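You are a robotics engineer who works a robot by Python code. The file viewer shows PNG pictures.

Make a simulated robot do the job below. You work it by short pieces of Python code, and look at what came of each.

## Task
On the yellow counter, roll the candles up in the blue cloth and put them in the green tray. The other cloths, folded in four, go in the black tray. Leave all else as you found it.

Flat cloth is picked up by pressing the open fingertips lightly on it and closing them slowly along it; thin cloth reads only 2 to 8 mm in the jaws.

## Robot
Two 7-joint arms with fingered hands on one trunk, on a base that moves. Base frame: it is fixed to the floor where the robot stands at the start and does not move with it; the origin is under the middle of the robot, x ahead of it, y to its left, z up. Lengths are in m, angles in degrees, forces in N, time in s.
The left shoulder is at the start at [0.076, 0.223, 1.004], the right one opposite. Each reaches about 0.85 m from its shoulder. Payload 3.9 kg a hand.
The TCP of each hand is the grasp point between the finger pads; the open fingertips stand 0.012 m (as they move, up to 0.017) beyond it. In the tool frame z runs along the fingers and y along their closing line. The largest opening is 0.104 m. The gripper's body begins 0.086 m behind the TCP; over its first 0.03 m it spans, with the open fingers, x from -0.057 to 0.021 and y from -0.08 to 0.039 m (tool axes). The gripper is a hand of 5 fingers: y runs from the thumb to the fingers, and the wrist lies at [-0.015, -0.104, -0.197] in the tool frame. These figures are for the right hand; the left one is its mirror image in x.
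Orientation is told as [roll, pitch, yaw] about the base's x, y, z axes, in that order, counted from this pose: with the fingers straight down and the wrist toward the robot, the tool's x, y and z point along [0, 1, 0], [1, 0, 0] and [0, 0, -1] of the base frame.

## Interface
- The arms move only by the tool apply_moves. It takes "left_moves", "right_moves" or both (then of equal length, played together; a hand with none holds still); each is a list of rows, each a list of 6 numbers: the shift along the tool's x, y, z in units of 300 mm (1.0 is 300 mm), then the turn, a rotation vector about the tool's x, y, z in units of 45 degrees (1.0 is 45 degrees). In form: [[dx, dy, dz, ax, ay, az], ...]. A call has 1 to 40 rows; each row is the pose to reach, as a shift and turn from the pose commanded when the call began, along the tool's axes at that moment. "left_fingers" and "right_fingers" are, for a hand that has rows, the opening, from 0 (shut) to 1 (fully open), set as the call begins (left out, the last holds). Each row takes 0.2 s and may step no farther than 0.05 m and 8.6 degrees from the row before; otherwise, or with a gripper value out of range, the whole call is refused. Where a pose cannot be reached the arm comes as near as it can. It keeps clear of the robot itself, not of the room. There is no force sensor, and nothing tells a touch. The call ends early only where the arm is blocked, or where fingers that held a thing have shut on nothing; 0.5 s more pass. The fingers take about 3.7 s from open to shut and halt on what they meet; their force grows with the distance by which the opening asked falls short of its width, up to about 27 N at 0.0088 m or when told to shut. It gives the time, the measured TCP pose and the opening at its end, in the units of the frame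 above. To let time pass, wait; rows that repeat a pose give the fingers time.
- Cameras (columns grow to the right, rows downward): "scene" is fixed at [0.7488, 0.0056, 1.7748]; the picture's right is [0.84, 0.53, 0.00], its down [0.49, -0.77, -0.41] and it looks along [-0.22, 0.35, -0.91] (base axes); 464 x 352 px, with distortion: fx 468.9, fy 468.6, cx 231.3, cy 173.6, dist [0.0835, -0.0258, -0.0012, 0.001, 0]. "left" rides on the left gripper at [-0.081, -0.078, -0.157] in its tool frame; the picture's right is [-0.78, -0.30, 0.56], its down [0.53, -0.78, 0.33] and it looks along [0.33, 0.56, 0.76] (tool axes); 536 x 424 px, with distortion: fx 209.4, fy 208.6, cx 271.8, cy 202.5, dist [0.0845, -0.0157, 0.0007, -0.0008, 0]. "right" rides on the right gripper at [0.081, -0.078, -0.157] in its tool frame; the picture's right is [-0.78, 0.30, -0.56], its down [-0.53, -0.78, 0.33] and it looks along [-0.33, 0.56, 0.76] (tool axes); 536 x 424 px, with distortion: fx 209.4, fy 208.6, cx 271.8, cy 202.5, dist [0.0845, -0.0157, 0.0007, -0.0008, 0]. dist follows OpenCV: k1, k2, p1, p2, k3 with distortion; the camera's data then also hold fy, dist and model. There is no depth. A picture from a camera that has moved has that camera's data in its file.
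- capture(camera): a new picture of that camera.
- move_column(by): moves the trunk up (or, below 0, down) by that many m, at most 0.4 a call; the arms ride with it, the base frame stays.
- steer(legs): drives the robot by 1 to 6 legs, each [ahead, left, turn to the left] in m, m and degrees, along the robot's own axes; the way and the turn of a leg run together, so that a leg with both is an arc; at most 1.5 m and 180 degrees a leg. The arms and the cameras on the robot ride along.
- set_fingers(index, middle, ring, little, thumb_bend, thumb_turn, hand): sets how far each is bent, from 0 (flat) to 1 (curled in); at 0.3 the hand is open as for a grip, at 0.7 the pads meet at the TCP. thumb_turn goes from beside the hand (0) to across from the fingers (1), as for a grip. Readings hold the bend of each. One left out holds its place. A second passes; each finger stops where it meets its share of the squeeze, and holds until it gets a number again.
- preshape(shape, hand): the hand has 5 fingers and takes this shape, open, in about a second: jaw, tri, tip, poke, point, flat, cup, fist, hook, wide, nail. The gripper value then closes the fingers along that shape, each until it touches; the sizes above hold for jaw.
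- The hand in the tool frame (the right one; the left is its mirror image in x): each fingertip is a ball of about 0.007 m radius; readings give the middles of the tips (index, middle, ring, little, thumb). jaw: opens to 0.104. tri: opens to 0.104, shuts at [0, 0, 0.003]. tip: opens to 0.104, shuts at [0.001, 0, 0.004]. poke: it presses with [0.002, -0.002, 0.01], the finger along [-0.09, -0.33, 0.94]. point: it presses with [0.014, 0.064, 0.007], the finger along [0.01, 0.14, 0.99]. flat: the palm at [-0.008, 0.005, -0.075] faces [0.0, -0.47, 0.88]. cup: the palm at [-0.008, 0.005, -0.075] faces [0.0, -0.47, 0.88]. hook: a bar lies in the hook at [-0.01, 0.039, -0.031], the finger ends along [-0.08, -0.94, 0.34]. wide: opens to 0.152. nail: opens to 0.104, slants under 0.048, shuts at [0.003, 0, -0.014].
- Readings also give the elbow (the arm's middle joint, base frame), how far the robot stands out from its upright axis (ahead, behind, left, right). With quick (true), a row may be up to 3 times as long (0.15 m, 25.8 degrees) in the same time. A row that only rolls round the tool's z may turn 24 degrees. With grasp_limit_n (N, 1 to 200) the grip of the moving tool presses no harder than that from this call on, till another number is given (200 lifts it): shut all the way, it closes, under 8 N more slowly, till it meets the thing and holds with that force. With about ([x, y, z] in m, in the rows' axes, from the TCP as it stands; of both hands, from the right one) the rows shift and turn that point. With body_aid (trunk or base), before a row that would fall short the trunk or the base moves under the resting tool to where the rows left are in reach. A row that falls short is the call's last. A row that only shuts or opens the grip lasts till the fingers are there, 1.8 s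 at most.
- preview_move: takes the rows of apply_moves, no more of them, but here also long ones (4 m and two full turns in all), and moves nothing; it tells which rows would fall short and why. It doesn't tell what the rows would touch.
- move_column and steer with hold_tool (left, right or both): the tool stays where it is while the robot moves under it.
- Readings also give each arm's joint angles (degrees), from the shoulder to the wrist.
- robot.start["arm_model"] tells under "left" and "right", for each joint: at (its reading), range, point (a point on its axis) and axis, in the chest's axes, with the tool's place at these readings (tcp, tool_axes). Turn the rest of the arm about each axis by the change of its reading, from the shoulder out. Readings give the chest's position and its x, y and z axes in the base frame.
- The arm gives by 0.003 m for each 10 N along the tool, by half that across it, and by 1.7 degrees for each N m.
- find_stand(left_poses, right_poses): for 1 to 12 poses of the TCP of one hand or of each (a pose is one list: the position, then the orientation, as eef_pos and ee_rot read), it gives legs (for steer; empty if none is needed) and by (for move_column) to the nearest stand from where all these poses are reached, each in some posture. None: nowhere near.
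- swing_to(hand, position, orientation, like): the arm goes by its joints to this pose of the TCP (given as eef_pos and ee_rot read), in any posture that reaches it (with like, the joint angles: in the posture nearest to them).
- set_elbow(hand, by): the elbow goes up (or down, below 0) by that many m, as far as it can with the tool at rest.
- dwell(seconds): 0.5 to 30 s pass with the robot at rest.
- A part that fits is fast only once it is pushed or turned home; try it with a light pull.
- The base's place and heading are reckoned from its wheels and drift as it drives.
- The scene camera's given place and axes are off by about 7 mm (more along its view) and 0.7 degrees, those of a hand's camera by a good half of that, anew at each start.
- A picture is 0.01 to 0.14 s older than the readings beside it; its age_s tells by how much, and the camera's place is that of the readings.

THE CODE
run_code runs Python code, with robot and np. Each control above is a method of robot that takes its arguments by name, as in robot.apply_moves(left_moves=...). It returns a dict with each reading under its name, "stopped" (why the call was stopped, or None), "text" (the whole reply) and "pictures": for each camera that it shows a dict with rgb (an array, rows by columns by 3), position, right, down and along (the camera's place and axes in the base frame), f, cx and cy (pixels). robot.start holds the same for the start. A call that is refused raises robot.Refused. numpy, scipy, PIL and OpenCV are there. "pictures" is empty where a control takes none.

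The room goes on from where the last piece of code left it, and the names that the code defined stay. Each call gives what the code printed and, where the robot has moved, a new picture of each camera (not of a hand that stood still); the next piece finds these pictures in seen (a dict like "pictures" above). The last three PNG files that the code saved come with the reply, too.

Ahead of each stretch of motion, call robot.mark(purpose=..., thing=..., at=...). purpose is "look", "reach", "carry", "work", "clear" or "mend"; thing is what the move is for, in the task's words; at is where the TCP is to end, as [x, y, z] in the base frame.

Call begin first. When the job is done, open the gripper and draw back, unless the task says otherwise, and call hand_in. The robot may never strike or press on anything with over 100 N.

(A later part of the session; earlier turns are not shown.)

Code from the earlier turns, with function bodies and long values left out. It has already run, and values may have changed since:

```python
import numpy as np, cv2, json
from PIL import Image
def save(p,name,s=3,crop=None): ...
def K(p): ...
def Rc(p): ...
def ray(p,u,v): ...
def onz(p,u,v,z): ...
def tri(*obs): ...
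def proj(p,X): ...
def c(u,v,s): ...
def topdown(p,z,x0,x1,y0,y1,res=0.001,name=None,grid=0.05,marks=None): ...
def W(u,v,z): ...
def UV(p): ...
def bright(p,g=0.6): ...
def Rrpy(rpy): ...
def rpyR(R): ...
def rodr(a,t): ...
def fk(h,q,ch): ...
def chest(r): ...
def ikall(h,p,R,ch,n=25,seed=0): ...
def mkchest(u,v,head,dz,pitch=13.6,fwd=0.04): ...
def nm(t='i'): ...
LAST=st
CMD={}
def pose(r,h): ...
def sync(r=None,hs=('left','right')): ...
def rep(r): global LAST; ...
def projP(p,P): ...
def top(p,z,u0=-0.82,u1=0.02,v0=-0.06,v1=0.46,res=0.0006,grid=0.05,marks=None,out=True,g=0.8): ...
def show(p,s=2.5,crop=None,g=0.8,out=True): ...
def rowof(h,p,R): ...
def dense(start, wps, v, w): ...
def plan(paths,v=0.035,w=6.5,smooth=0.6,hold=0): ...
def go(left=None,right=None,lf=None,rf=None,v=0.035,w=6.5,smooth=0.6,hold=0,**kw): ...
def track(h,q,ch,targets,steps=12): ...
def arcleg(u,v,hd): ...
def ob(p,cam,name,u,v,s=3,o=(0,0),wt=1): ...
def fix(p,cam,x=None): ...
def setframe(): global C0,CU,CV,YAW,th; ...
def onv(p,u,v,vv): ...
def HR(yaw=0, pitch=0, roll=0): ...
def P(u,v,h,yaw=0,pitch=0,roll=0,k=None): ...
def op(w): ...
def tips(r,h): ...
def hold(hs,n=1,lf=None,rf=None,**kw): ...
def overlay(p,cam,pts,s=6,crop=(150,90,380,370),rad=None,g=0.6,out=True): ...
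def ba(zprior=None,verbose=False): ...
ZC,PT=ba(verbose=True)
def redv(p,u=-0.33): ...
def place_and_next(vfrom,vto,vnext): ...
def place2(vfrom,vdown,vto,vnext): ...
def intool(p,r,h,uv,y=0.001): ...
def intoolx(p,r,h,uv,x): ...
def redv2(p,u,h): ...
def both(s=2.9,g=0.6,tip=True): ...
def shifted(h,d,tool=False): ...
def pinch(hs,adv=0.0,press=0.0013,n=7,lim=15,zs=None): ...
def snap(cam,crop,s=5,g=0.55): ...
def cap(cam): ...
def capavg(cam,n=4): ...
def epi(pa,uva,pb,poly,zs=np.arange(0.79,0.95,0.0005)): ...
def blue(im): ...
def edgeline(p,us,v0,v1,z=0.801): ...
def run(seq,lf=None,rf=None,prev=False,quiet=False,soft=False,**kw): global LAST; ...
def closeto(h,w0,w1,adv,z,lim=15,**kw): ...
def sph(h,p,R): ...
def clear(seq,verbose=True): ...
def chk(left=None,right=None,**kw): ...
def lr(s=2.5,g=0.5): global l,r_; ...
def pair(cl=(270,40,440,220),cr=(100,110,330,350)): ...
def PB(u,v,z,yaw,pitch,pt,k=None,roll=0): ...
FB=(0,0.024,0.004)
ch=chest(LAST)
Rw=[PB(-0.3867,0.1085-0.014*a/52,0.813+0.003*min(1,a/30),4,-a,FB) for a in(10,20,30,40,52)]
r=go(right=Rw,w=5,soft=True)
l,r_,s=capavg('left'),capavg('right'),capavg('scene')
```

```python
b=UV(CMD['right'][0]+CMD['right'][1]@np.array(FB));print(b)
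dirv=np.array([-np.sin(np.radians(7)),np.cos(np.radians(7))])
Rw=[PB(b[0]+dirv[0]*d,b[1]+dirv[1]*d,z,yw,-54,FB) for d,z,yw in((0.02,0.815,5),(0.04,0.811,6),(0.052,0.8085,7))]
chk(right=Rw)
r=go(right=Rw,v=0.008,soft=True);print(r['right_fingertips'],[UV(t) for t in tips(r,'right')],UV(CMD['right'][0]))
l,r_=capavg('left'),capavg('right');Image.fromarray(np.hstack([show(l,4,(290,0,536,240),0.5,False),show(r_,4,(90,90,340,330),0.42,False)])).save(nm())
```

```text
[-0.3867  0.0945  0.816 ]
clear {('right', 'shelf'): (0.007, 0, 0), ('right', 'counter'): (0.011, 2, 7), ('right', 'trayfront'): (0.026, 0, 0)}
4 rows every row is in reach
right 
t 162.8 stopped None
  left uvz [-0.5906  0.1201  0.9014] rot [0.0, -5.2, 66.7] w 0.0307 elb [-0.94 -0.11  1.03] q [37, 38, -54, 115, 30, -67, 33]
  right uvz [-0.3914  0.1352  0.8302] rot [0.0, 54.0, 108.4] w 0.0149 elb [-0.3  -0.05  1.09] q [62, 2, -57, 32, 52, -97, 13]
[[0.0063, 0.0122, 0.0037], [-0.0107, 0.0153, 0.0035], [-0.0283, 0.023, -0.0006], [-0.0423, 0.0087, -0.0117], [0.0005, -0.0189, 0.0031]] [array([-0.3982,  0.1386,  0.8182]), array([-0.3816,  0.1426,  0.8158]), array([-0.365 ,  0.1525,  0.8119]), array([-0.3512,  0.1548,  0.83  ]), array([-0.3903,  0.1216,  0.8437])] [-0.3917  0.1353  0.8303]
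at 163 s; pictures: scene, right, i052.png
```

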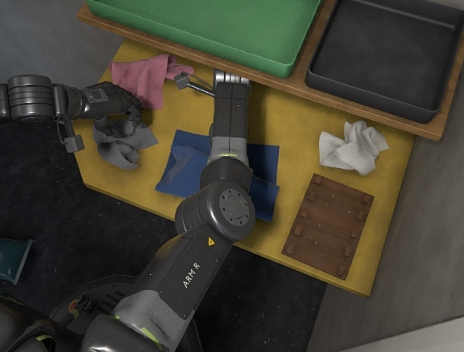

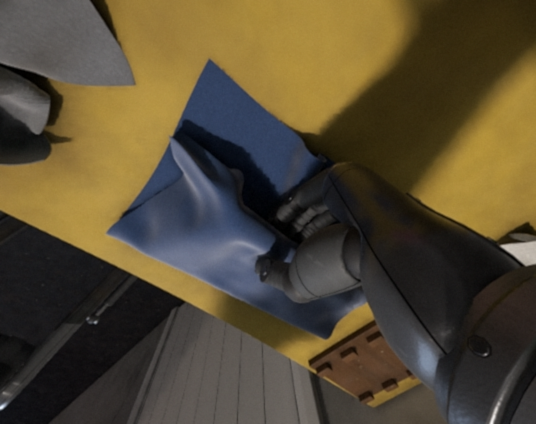

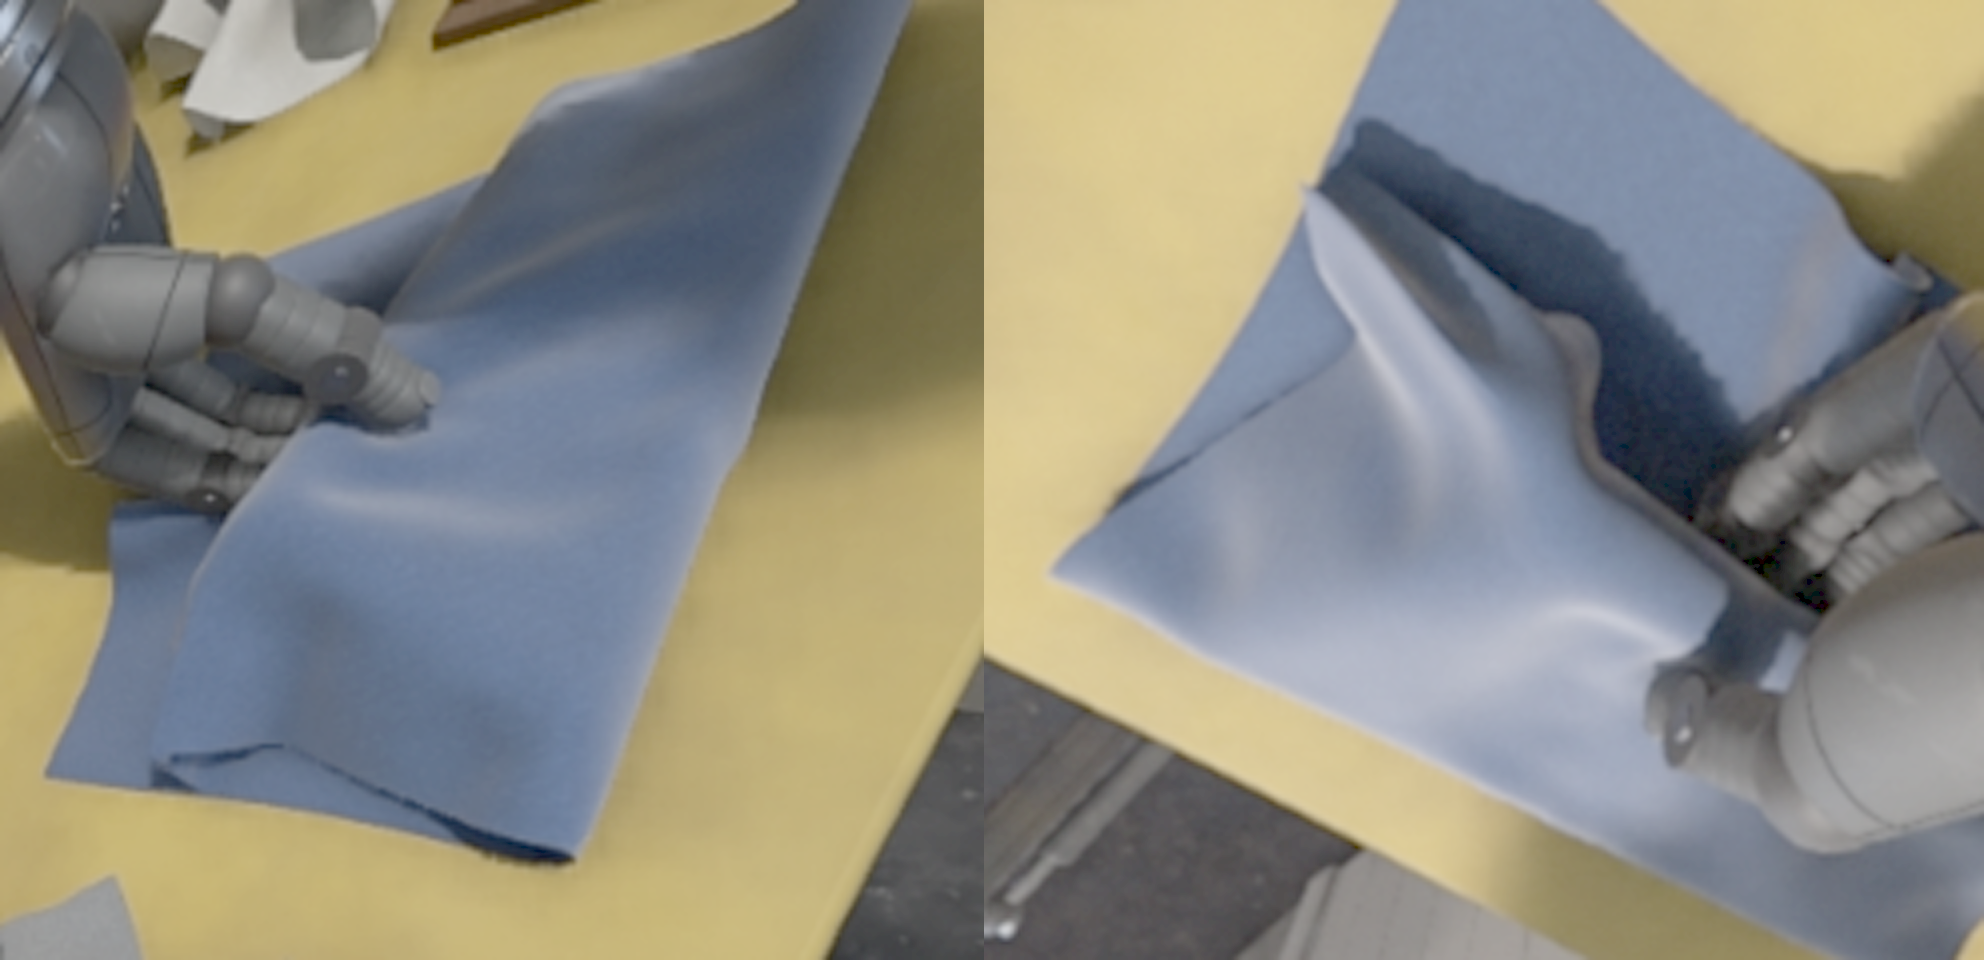

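```python
FB1=(0,0.0135,0.004);FB2=(0,0.027,0.004)
b=UV(CMD['right'][0]+CMD['right'][1]@np.array(FB1));print(b)
Rw=[PB(b[0],b[1]+0.001,0.8135,7,-53,FB1,k=0.2),PB(b[0]-0.001,b[1]+0.010,0.8125,7,-47,FB2,k=0.4),PB(b[0]-0.003,b[1]+0.026,0.813,7,-38,FB2,k=0.4)]
r=go(right=Rw,rf=op(0.04),soft=True,smooth=0.3);print([UV(t) for t in tips(r,'right')])
Rw=[PB(b[0]-0.003,b[1]+0.034,0.835,7,-22,FB2,k=0.7),P(-0.33,0.11,0.075,7,0),P(-0.27,0.07,0.085,7,0)]
chk(right=Rw)
r=go(right=Rw,soft=True)
lr();s=capavg('scene');top(s,0.815,-0.56,-0.2,-0.02,0.28,0.0004,0.02,g=0.55);
```

```text
[-0.3923  0.14    0.817 ]
t 164.7 stopped None
  left uvz [-0.5904  0.12    0.9014] rot [0.0, -5.2, 66.7] w 0.0307 elb [-0.94 -0.11  1.03] q [37, 38, -54, 115, 31, -67, 33]
  right uvz [-0.3921  0.147   0.8328] rot [-0.4, 38.2, 108.1] w 0.0387 elb [-0.24 -0.08  1.06] q [54, 12, -55, 60, 48, -92, 24]
[array([-0.4001,  0.1647,  0.8123]), array([-0.3834,  0.1668,  0.8131]), array([-0.367 ,  0.1726,  0.8161]), array([-0.3536,  0.1818,  0.8248]), array([-0.3901,  0.1229,  0.8484])]
clear {('right', 'shelf'): (-0.012, 1, 0), ('right', 'counter'): (0.029, 0, 7), ('right', 'trayfront'): (0.01, 1, 0)}
12 rows every row is in reach
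right 
!! stopped in row 11 (right hand): the arm was blocked; the commanded pose is now the measured one {'right': 0.0032}
t 167.8 stopped stopped in row 11 (right hand): the arm was blocked; the commanded pose is now the measured one
  left uvz [-0.5895  0.1195  0.9017] rot [0.0, -5.2, 66.7] w 0.0307 elb [-0.94 -0.11  1.03] q [37, 38, -54, 115, 31, -66, 33]
  right uvz [-0.2732  0.0702  0.8875] rot [0.0, 0.1, 108.3] w 0.0387 elb [-0.05 -0.26  1.07] q [28, 55, -45, 119, 35, -65, 40]
Traceback (most recent call last):
  File "code69", line 8, in <module>
    r=go(right=Rw,soft=True)
  File "code9", line 55, in go
    return run(plan(paths,v,w,smooth,hold),lf,rf,**kw)
  File "code55", line 19, in run
    raise RuntimeError('short')
RuntimeError: short
at 168 s; pictures: scene, right
```

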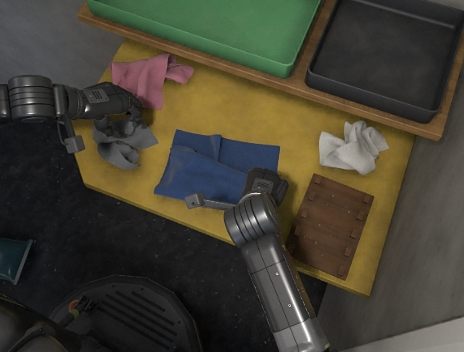

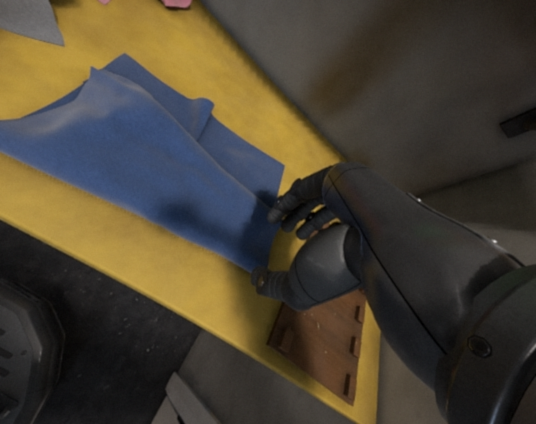

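```python
robot.mark(purpose='mend',thing='blue cloth',at=list(W(-0.34,0.07,ZC+0.085)))
r=rep(robot.set_elbow(hand='right',by=-0.11))
r=rep(robot.steer(legs=[[0.0,0.07,0]]));print(UV(r['robot x, y, heading'][:2]+[0]),r['robot x, y, heading'],r['stands out']);sync()
lr();s=capavg('scene');top(s,0.815,-0.56,-0.2,-0.02,0.28,0.0004,0.02,g=0.55);
```

```text
t 169.2 stopped None
  left uvz [-0.5902  0.1194  0.9017] rot [0.0, -5.2, 66.7] w 0.0307 elb [-0.94 -0.11  1.03] q [37, 38, -55, 115, 31, -66, 33]
  right uvz [-0.2734  0.0704  0.8876] rot [0.2, 0.2, 108.4] w 0.0387 elb [-0.16 -0.29  0.96] q [10, 30, -12, 118, 27, -81, 13]
t 170.9 stopped None
  left uvz [-0.6603  0.1263  0.9017] rot [0.0, -5.2, 66.7] w 0.0307 elb [-1.01 -0.1   1.03] q [37, 38, -54, 115, 31, -66, 33]
  right uvz [-0.344   0.0777  0.888 ] rot [0.1, 0.0, 108.4] w 0.0387 elb [-0.23 -0.29  0.96] q [10, 30, -12, 119, 27, -81, 13]
[-0.6172 -0.3254  0.    ] [0.3313, -0.1433, 96.2] [0.51, 0.33, 0.49, 0.46]
at 171 s; pictures: scene, right, left, i053.png, top054.png
```

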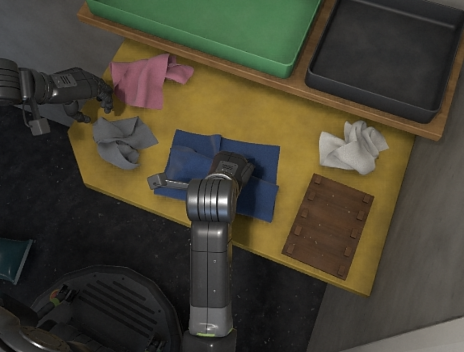

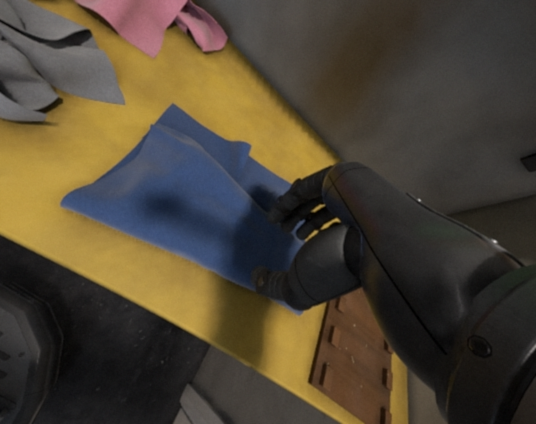

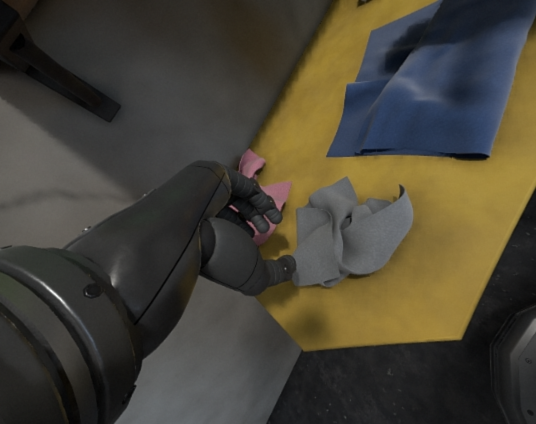

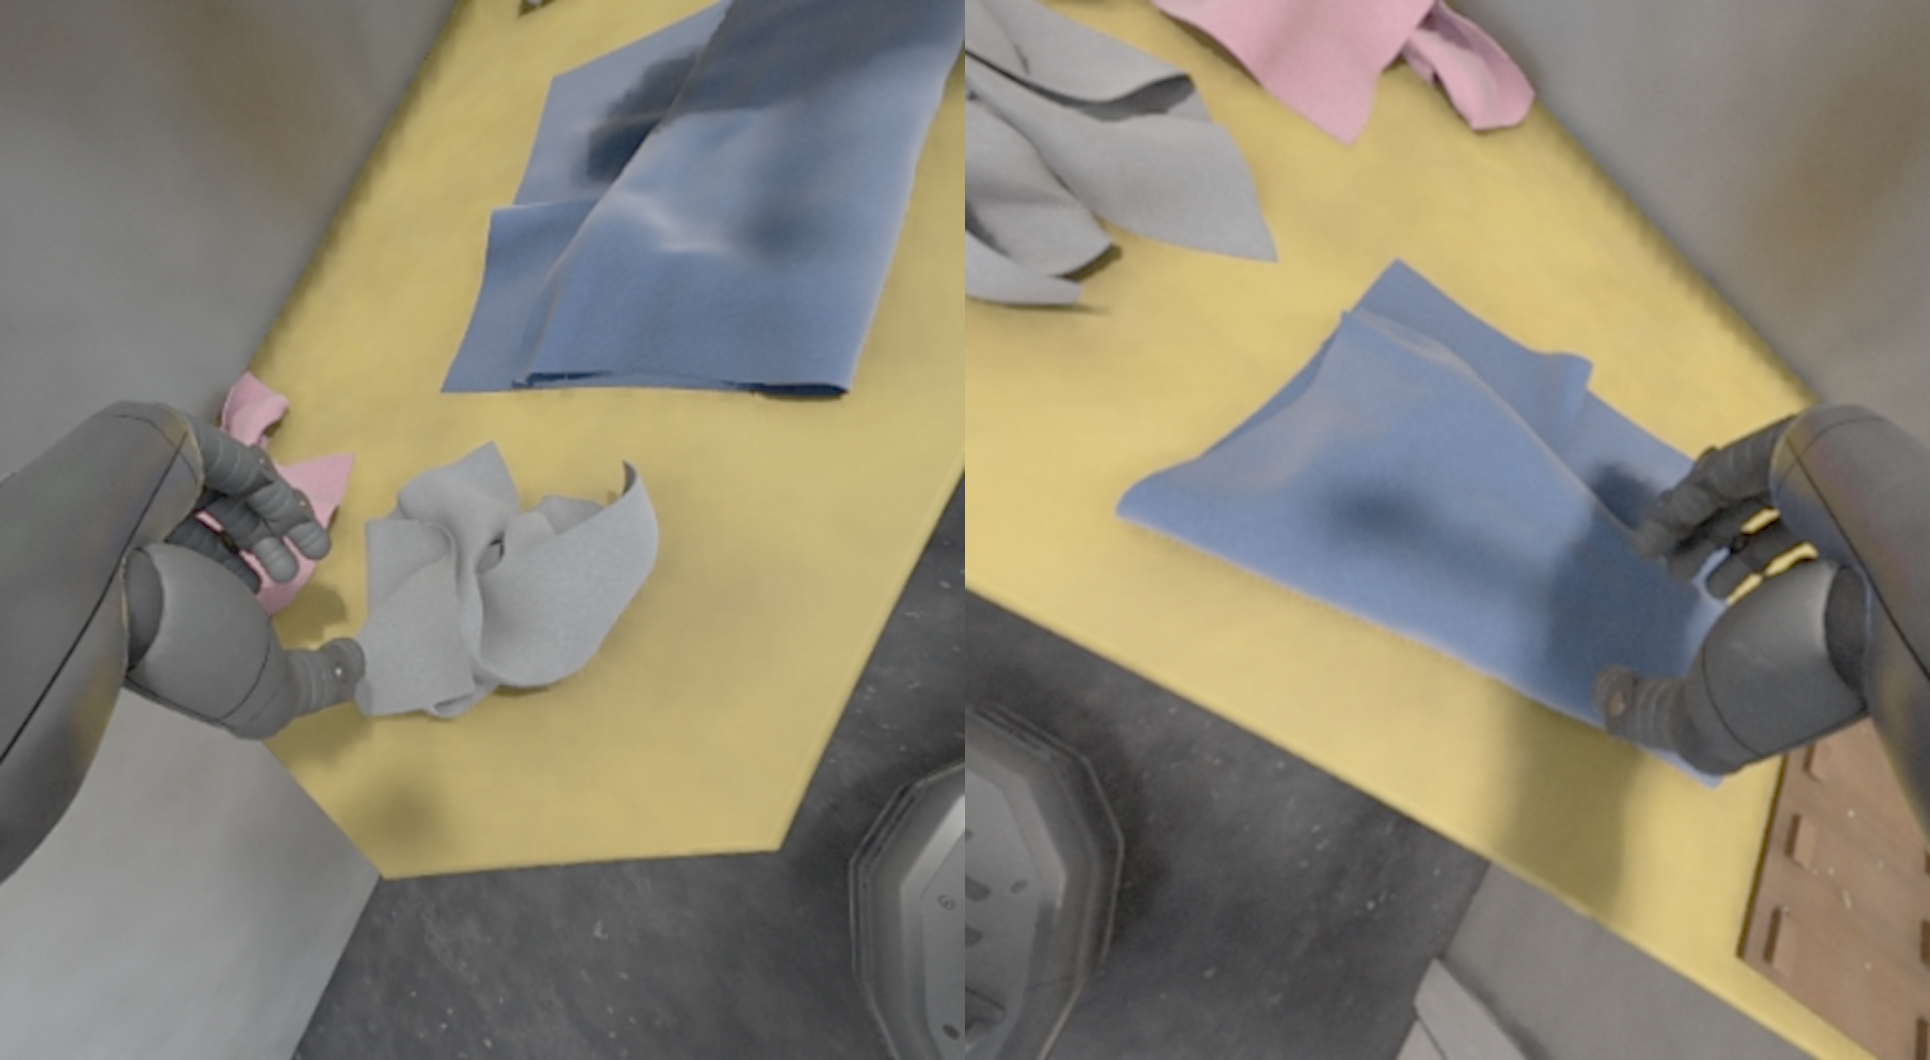

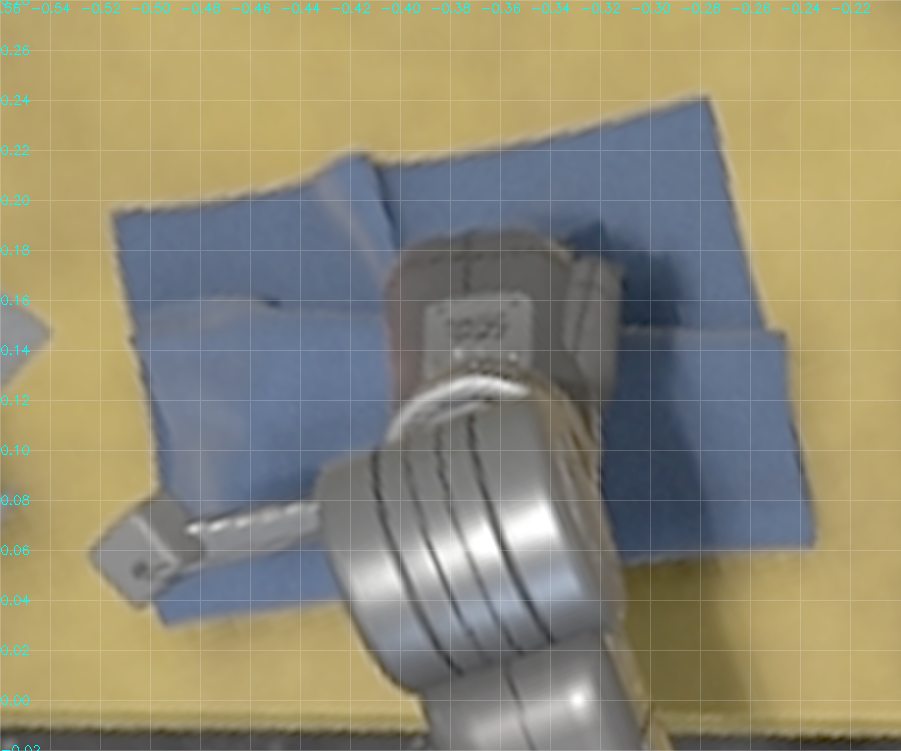

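```python
for n_,p,a in[('gr',r_,(1277-965,261)),('pk',r_,(1352-965,146)),('gr',l,(493+375,441)),('pk',l,(355+375,454)),('k1',l,(385+375,878)),('k2',l,(779+375,850))]:
    print(n_,UV(onz(p,*c(*a,2.5),0.801 if n_[0]!='k' else 0.799))[:2],UV(PT[n_])[:2])
a=top(l,0.812,-0.56,-0.2,-0.02,0.28,0.0004,0.02,g=0.5,out=False);b=top(r_,0.812,-0.56,-0.2,-0.02,0.28,0.0004,0.02,g=0.5,out=False);Image.fromarray(np.hstack([a,b])).save(nm())
```

```text
gr [-0.5443  0.1521] [-0.5428  0.1511]
pk [-0.5742  0.2387] [-0.5733  0.2371]
gr [-0.5414  0.1522] [-0.5428  0.1511]
pk [-0.5724  0.2373] [-0.5733  0.2371]
k1 [-0.752   0.0988] [-0.7517  0.1002]
k2 [-0.6534 -0.0012] [-0.6533 -0.0002]
at 171 s; pictures: i055.png
```

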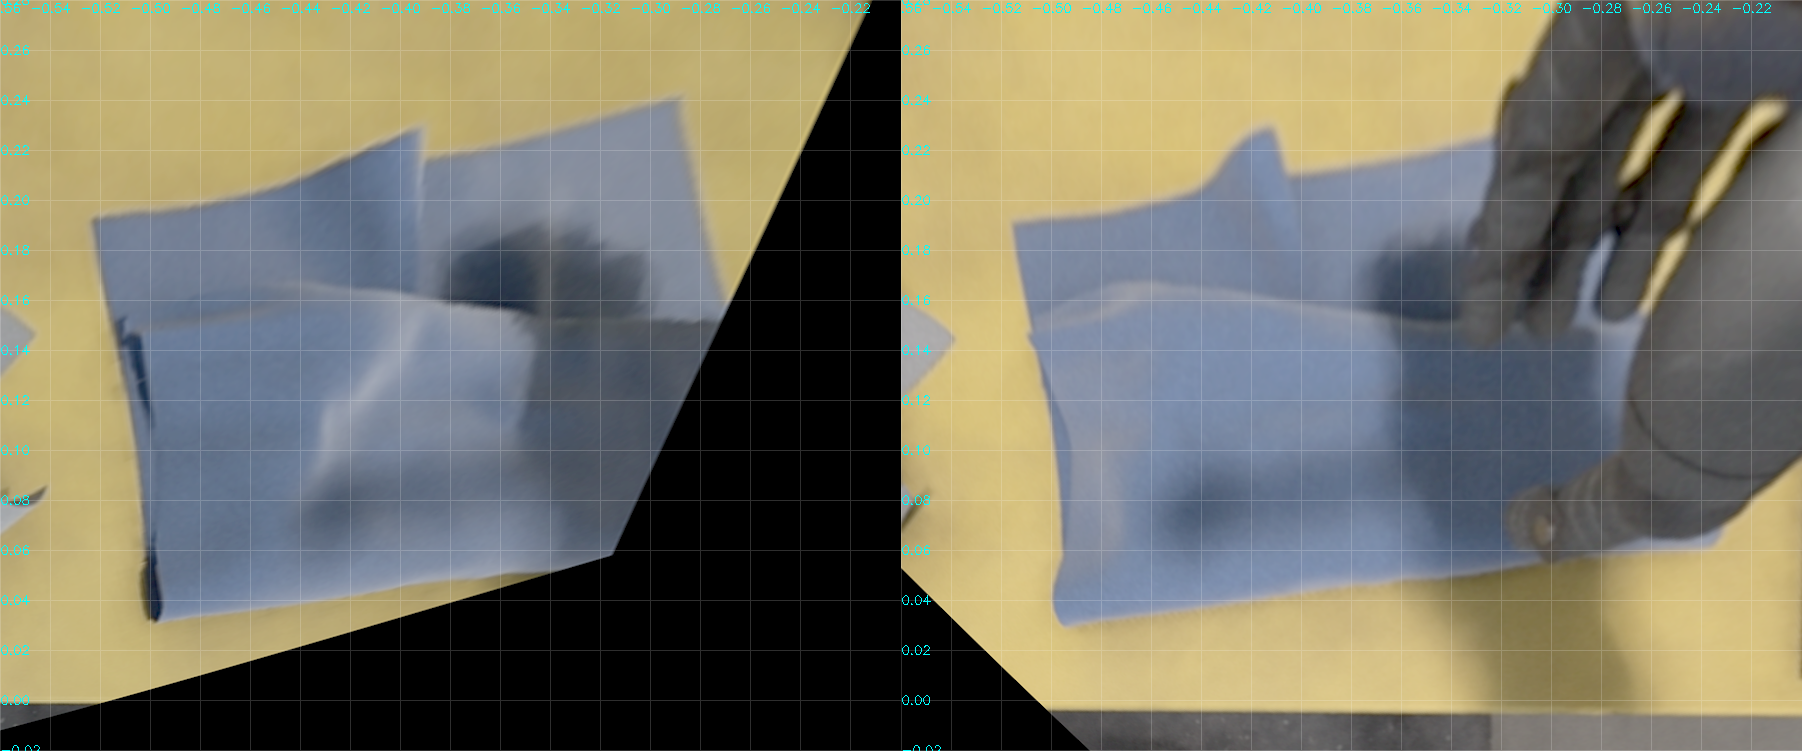

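```python
robot.mark(purpose='reach',thing='candles in the blue cloth',at=list(W(-0.382,0.098,0.8128)))
Lw=[P(-0.56,0.14,0.075,-55,8),P(-0.49,0.178,0.04,-78,4),P(-0.478,0.184,0.025,-80,0.5,k=0.4),P(-0.478,0.184,0.0085,-80,0.5,k=0.2)]
Rw=[P(-0.36,0.088,0.08,5,0.5),P(-0.378,0.097,0.06,3,0.5),P(-0.382,0.098,0.04,2,0.5,k=0.4),P(-0.382,0.098,0.0105,2,0.5,k=0.2)]
chk(Lw,Rw)
r=go(left=Lw,right=Rw,lf=op(0.012),rf=1.0,grasp_limit_n=12);print(UV(CMD['left'][0]),UV(CMD['right'][0]));lr()
```

```text
clear {('left', 'shelf'): (0.016, 6, 0), ('left', 'brL2'): (0.024, 7, 0), ('left', 'counter'): (0.027, 13, 7), ('right', 'counter'): (0.029, 13, 7)}
15 rows every row is in reach
left 
t 175.0 stopped None
  left uvz [-0.4772  0.1843  0.8127] rot [-0.1, -0.6, 21.7] w 0.0118 elb [-0.81 -0.02  1.06] q [55, 2, -67, 52, 73, -51, -39]
  right uvz [-0.3826  0.0987  0.8121] rot [0.1, -0.4, 103.5] w 0.0958 elb [-0.27 -0.29  0.94] q [8, 22, -20, 108, 13, -71, 18]
[-0.478   0.184   0.8107] [-0.382   0.098   0.8127]
at 178 s; pictures: scene, right, left, i056.png
```

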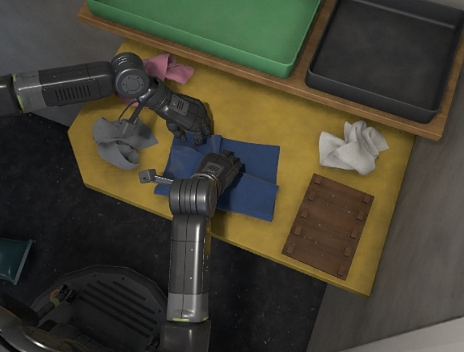

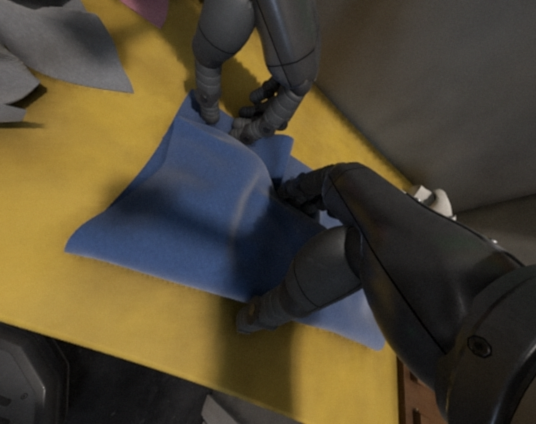

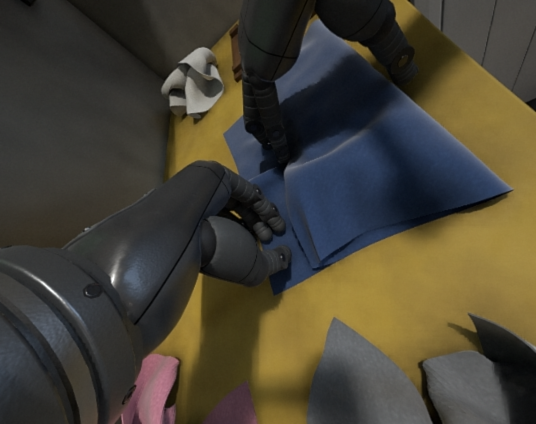

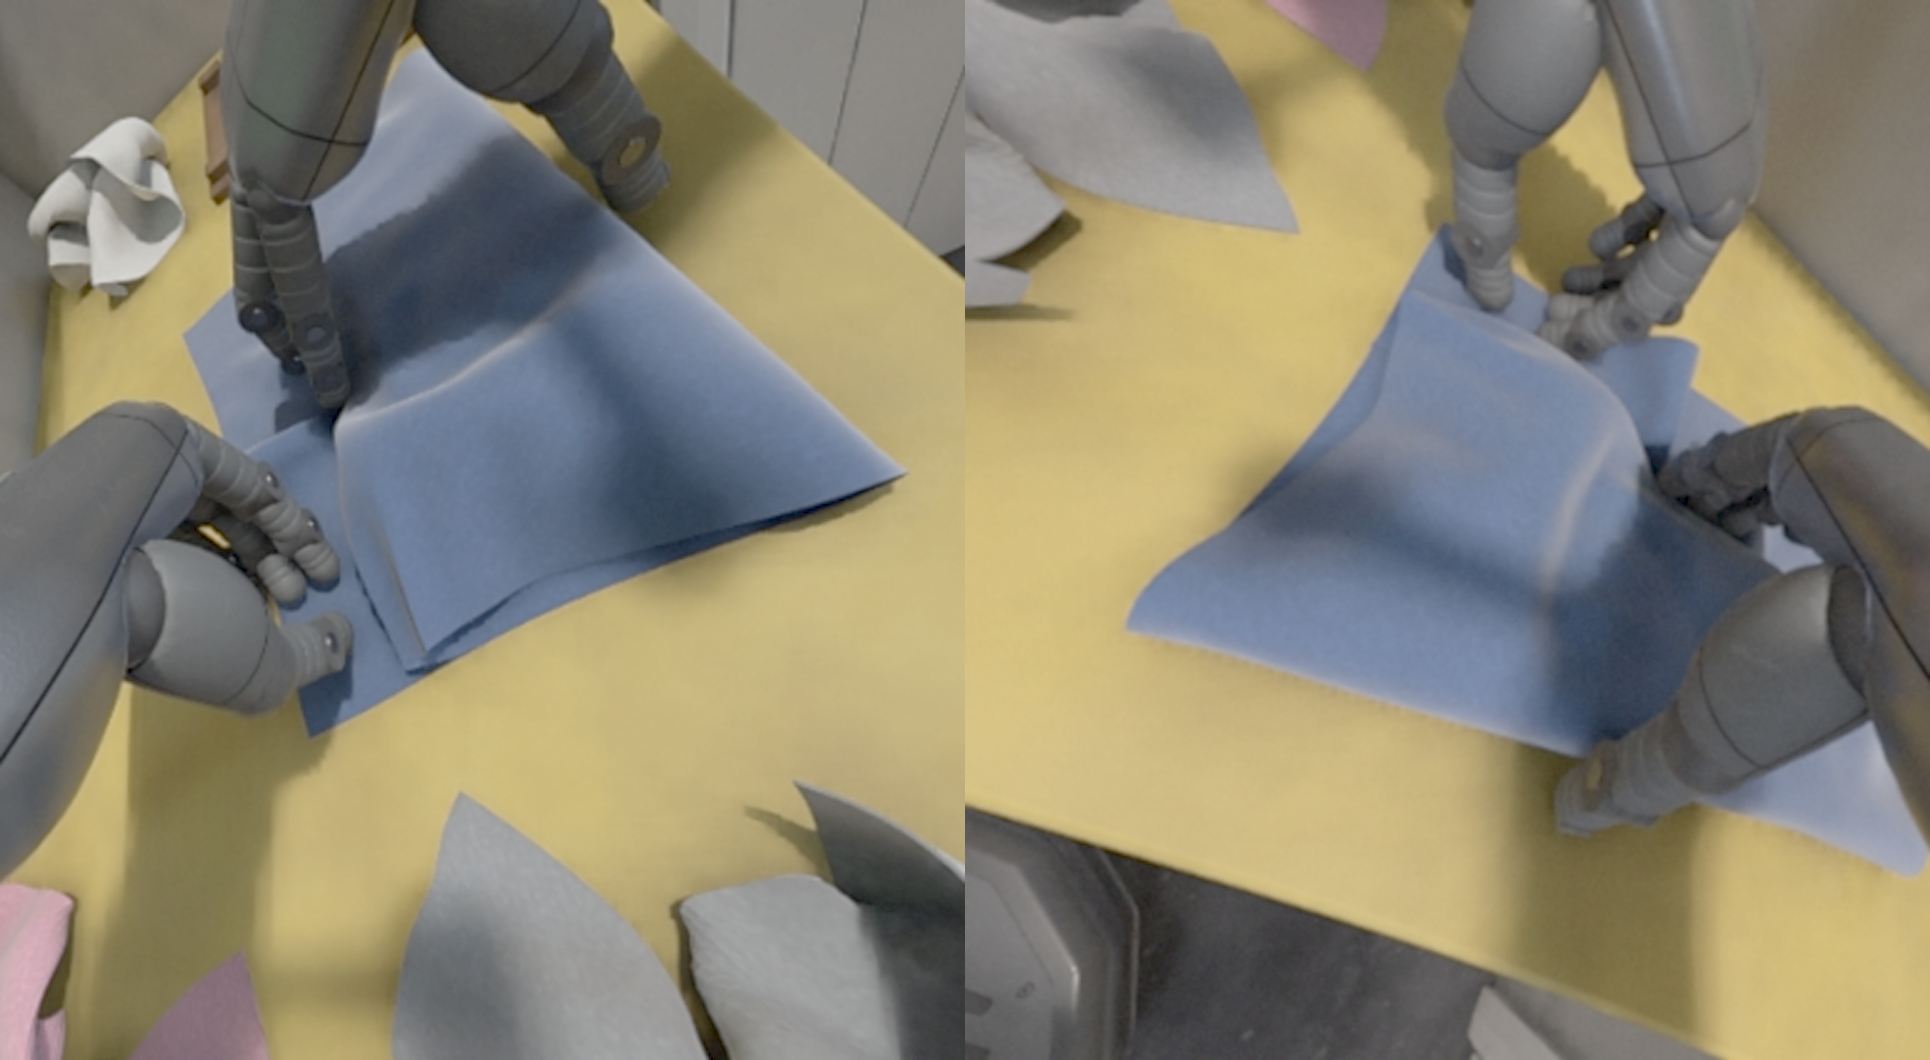

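```python
robot.mark(purpose='work',thing='candles in the blue cloth',at=list(W(-0.381,0.066,0.812)))
r=closeto('right',0.104,0.075,-0.010,0.8123,lim=22);lr()
```

```text
t 180.2 stopped None
  left uvz [-0.4766  0.1843  0.8126] rot [-0.1, -0.7, 21.7] w 0.0146 elb [-0.81 -0.02  1.06] q [55, 2, -67, 52, 73, -51, -39]
  right uvz [-0.3823  0.0887  0.8123] rot [0.1, -0.4, 103.5] w 0.0446 elb [-0.27 -0.3   0.94] q [6, 22, -19, 110, 13, -71, 18]
[[0.0058, 0.0304, 0.0045], [-0.0107, 0.0308, 0.0031], [-0.0284, 0.0433, 0.0004], [-0.0413, 0.0385, -0.0125], [-0.0001, -0.026, 0.0031]]
at 182 s; pictures: scene, right, i057.png
```

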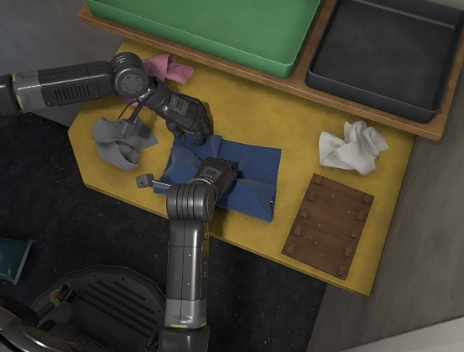

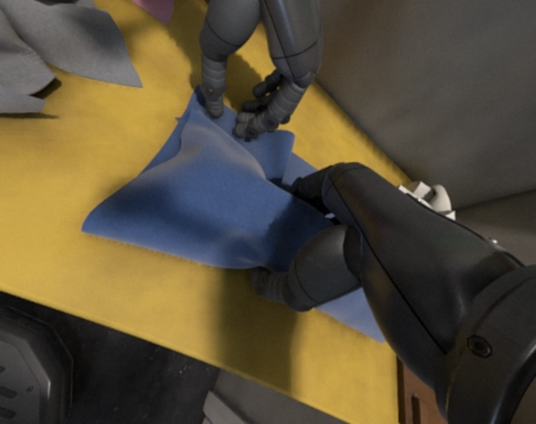

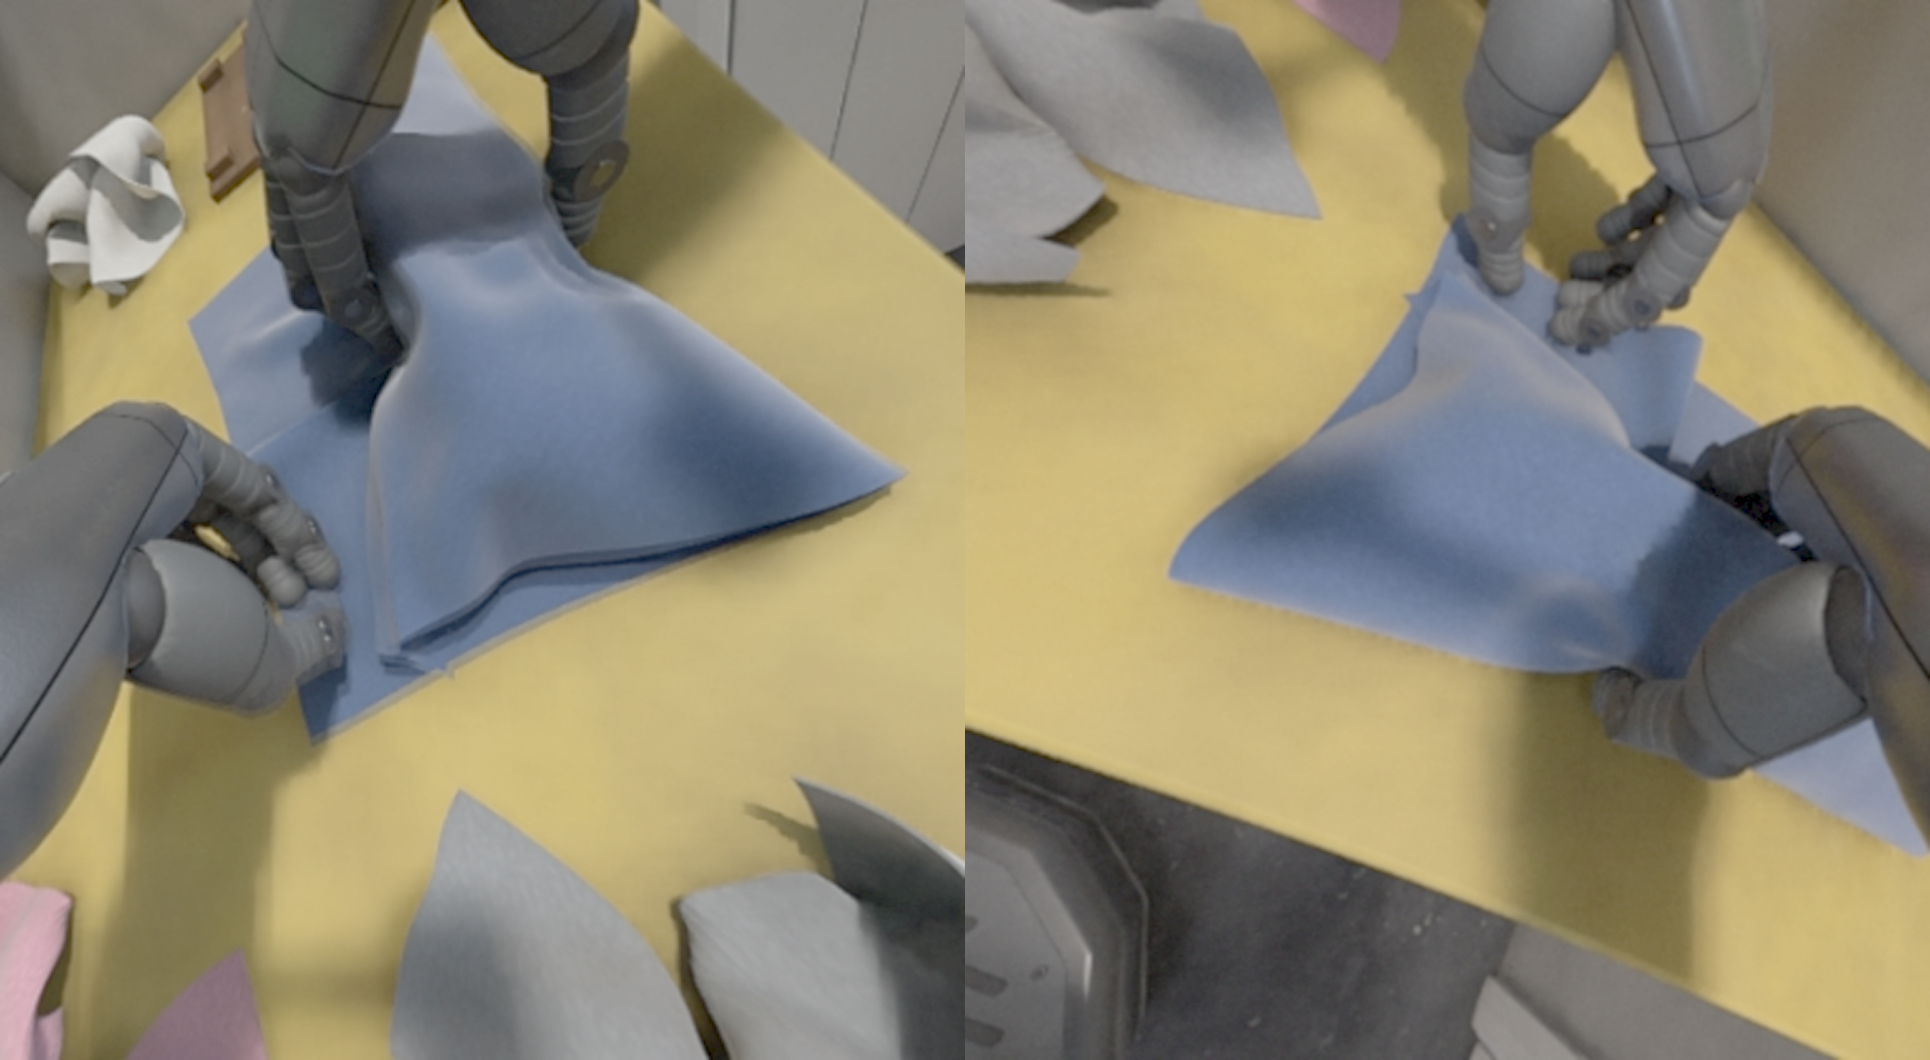

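```python
l,r_,s=capavg('left',3),capavg('right',3),capavg('scene',6)
def enh(im,lo=1,hi=99,mask=None):
    g=im.astype(float);B=blue(im)>0.08
    a,b=np.percentile(g.mean(2)[B],[lo,hi]);return np.clip((g-a*0.8)/(b*1.25-a*0.8)*255,0,255).astype('u1')
Image.fromarray(enh(top(s,0.82,-0.55,-0.2,0.0,0.26,0.00025,0.02,g=0.7,out=False,marks=[UV(t) for t in tips(LAST,'right')]))).save(nm())
Image.fromarray(enh(show(r_,4.5,(60,70,420,380),0.7,False))).save(nm())
Image.fromarray(enh(show(l,5,(200,0,536,310),0.7,False))).save(nm())
```

```text
at 182 s; pictures: i058.png, i059.png, i060.png
```

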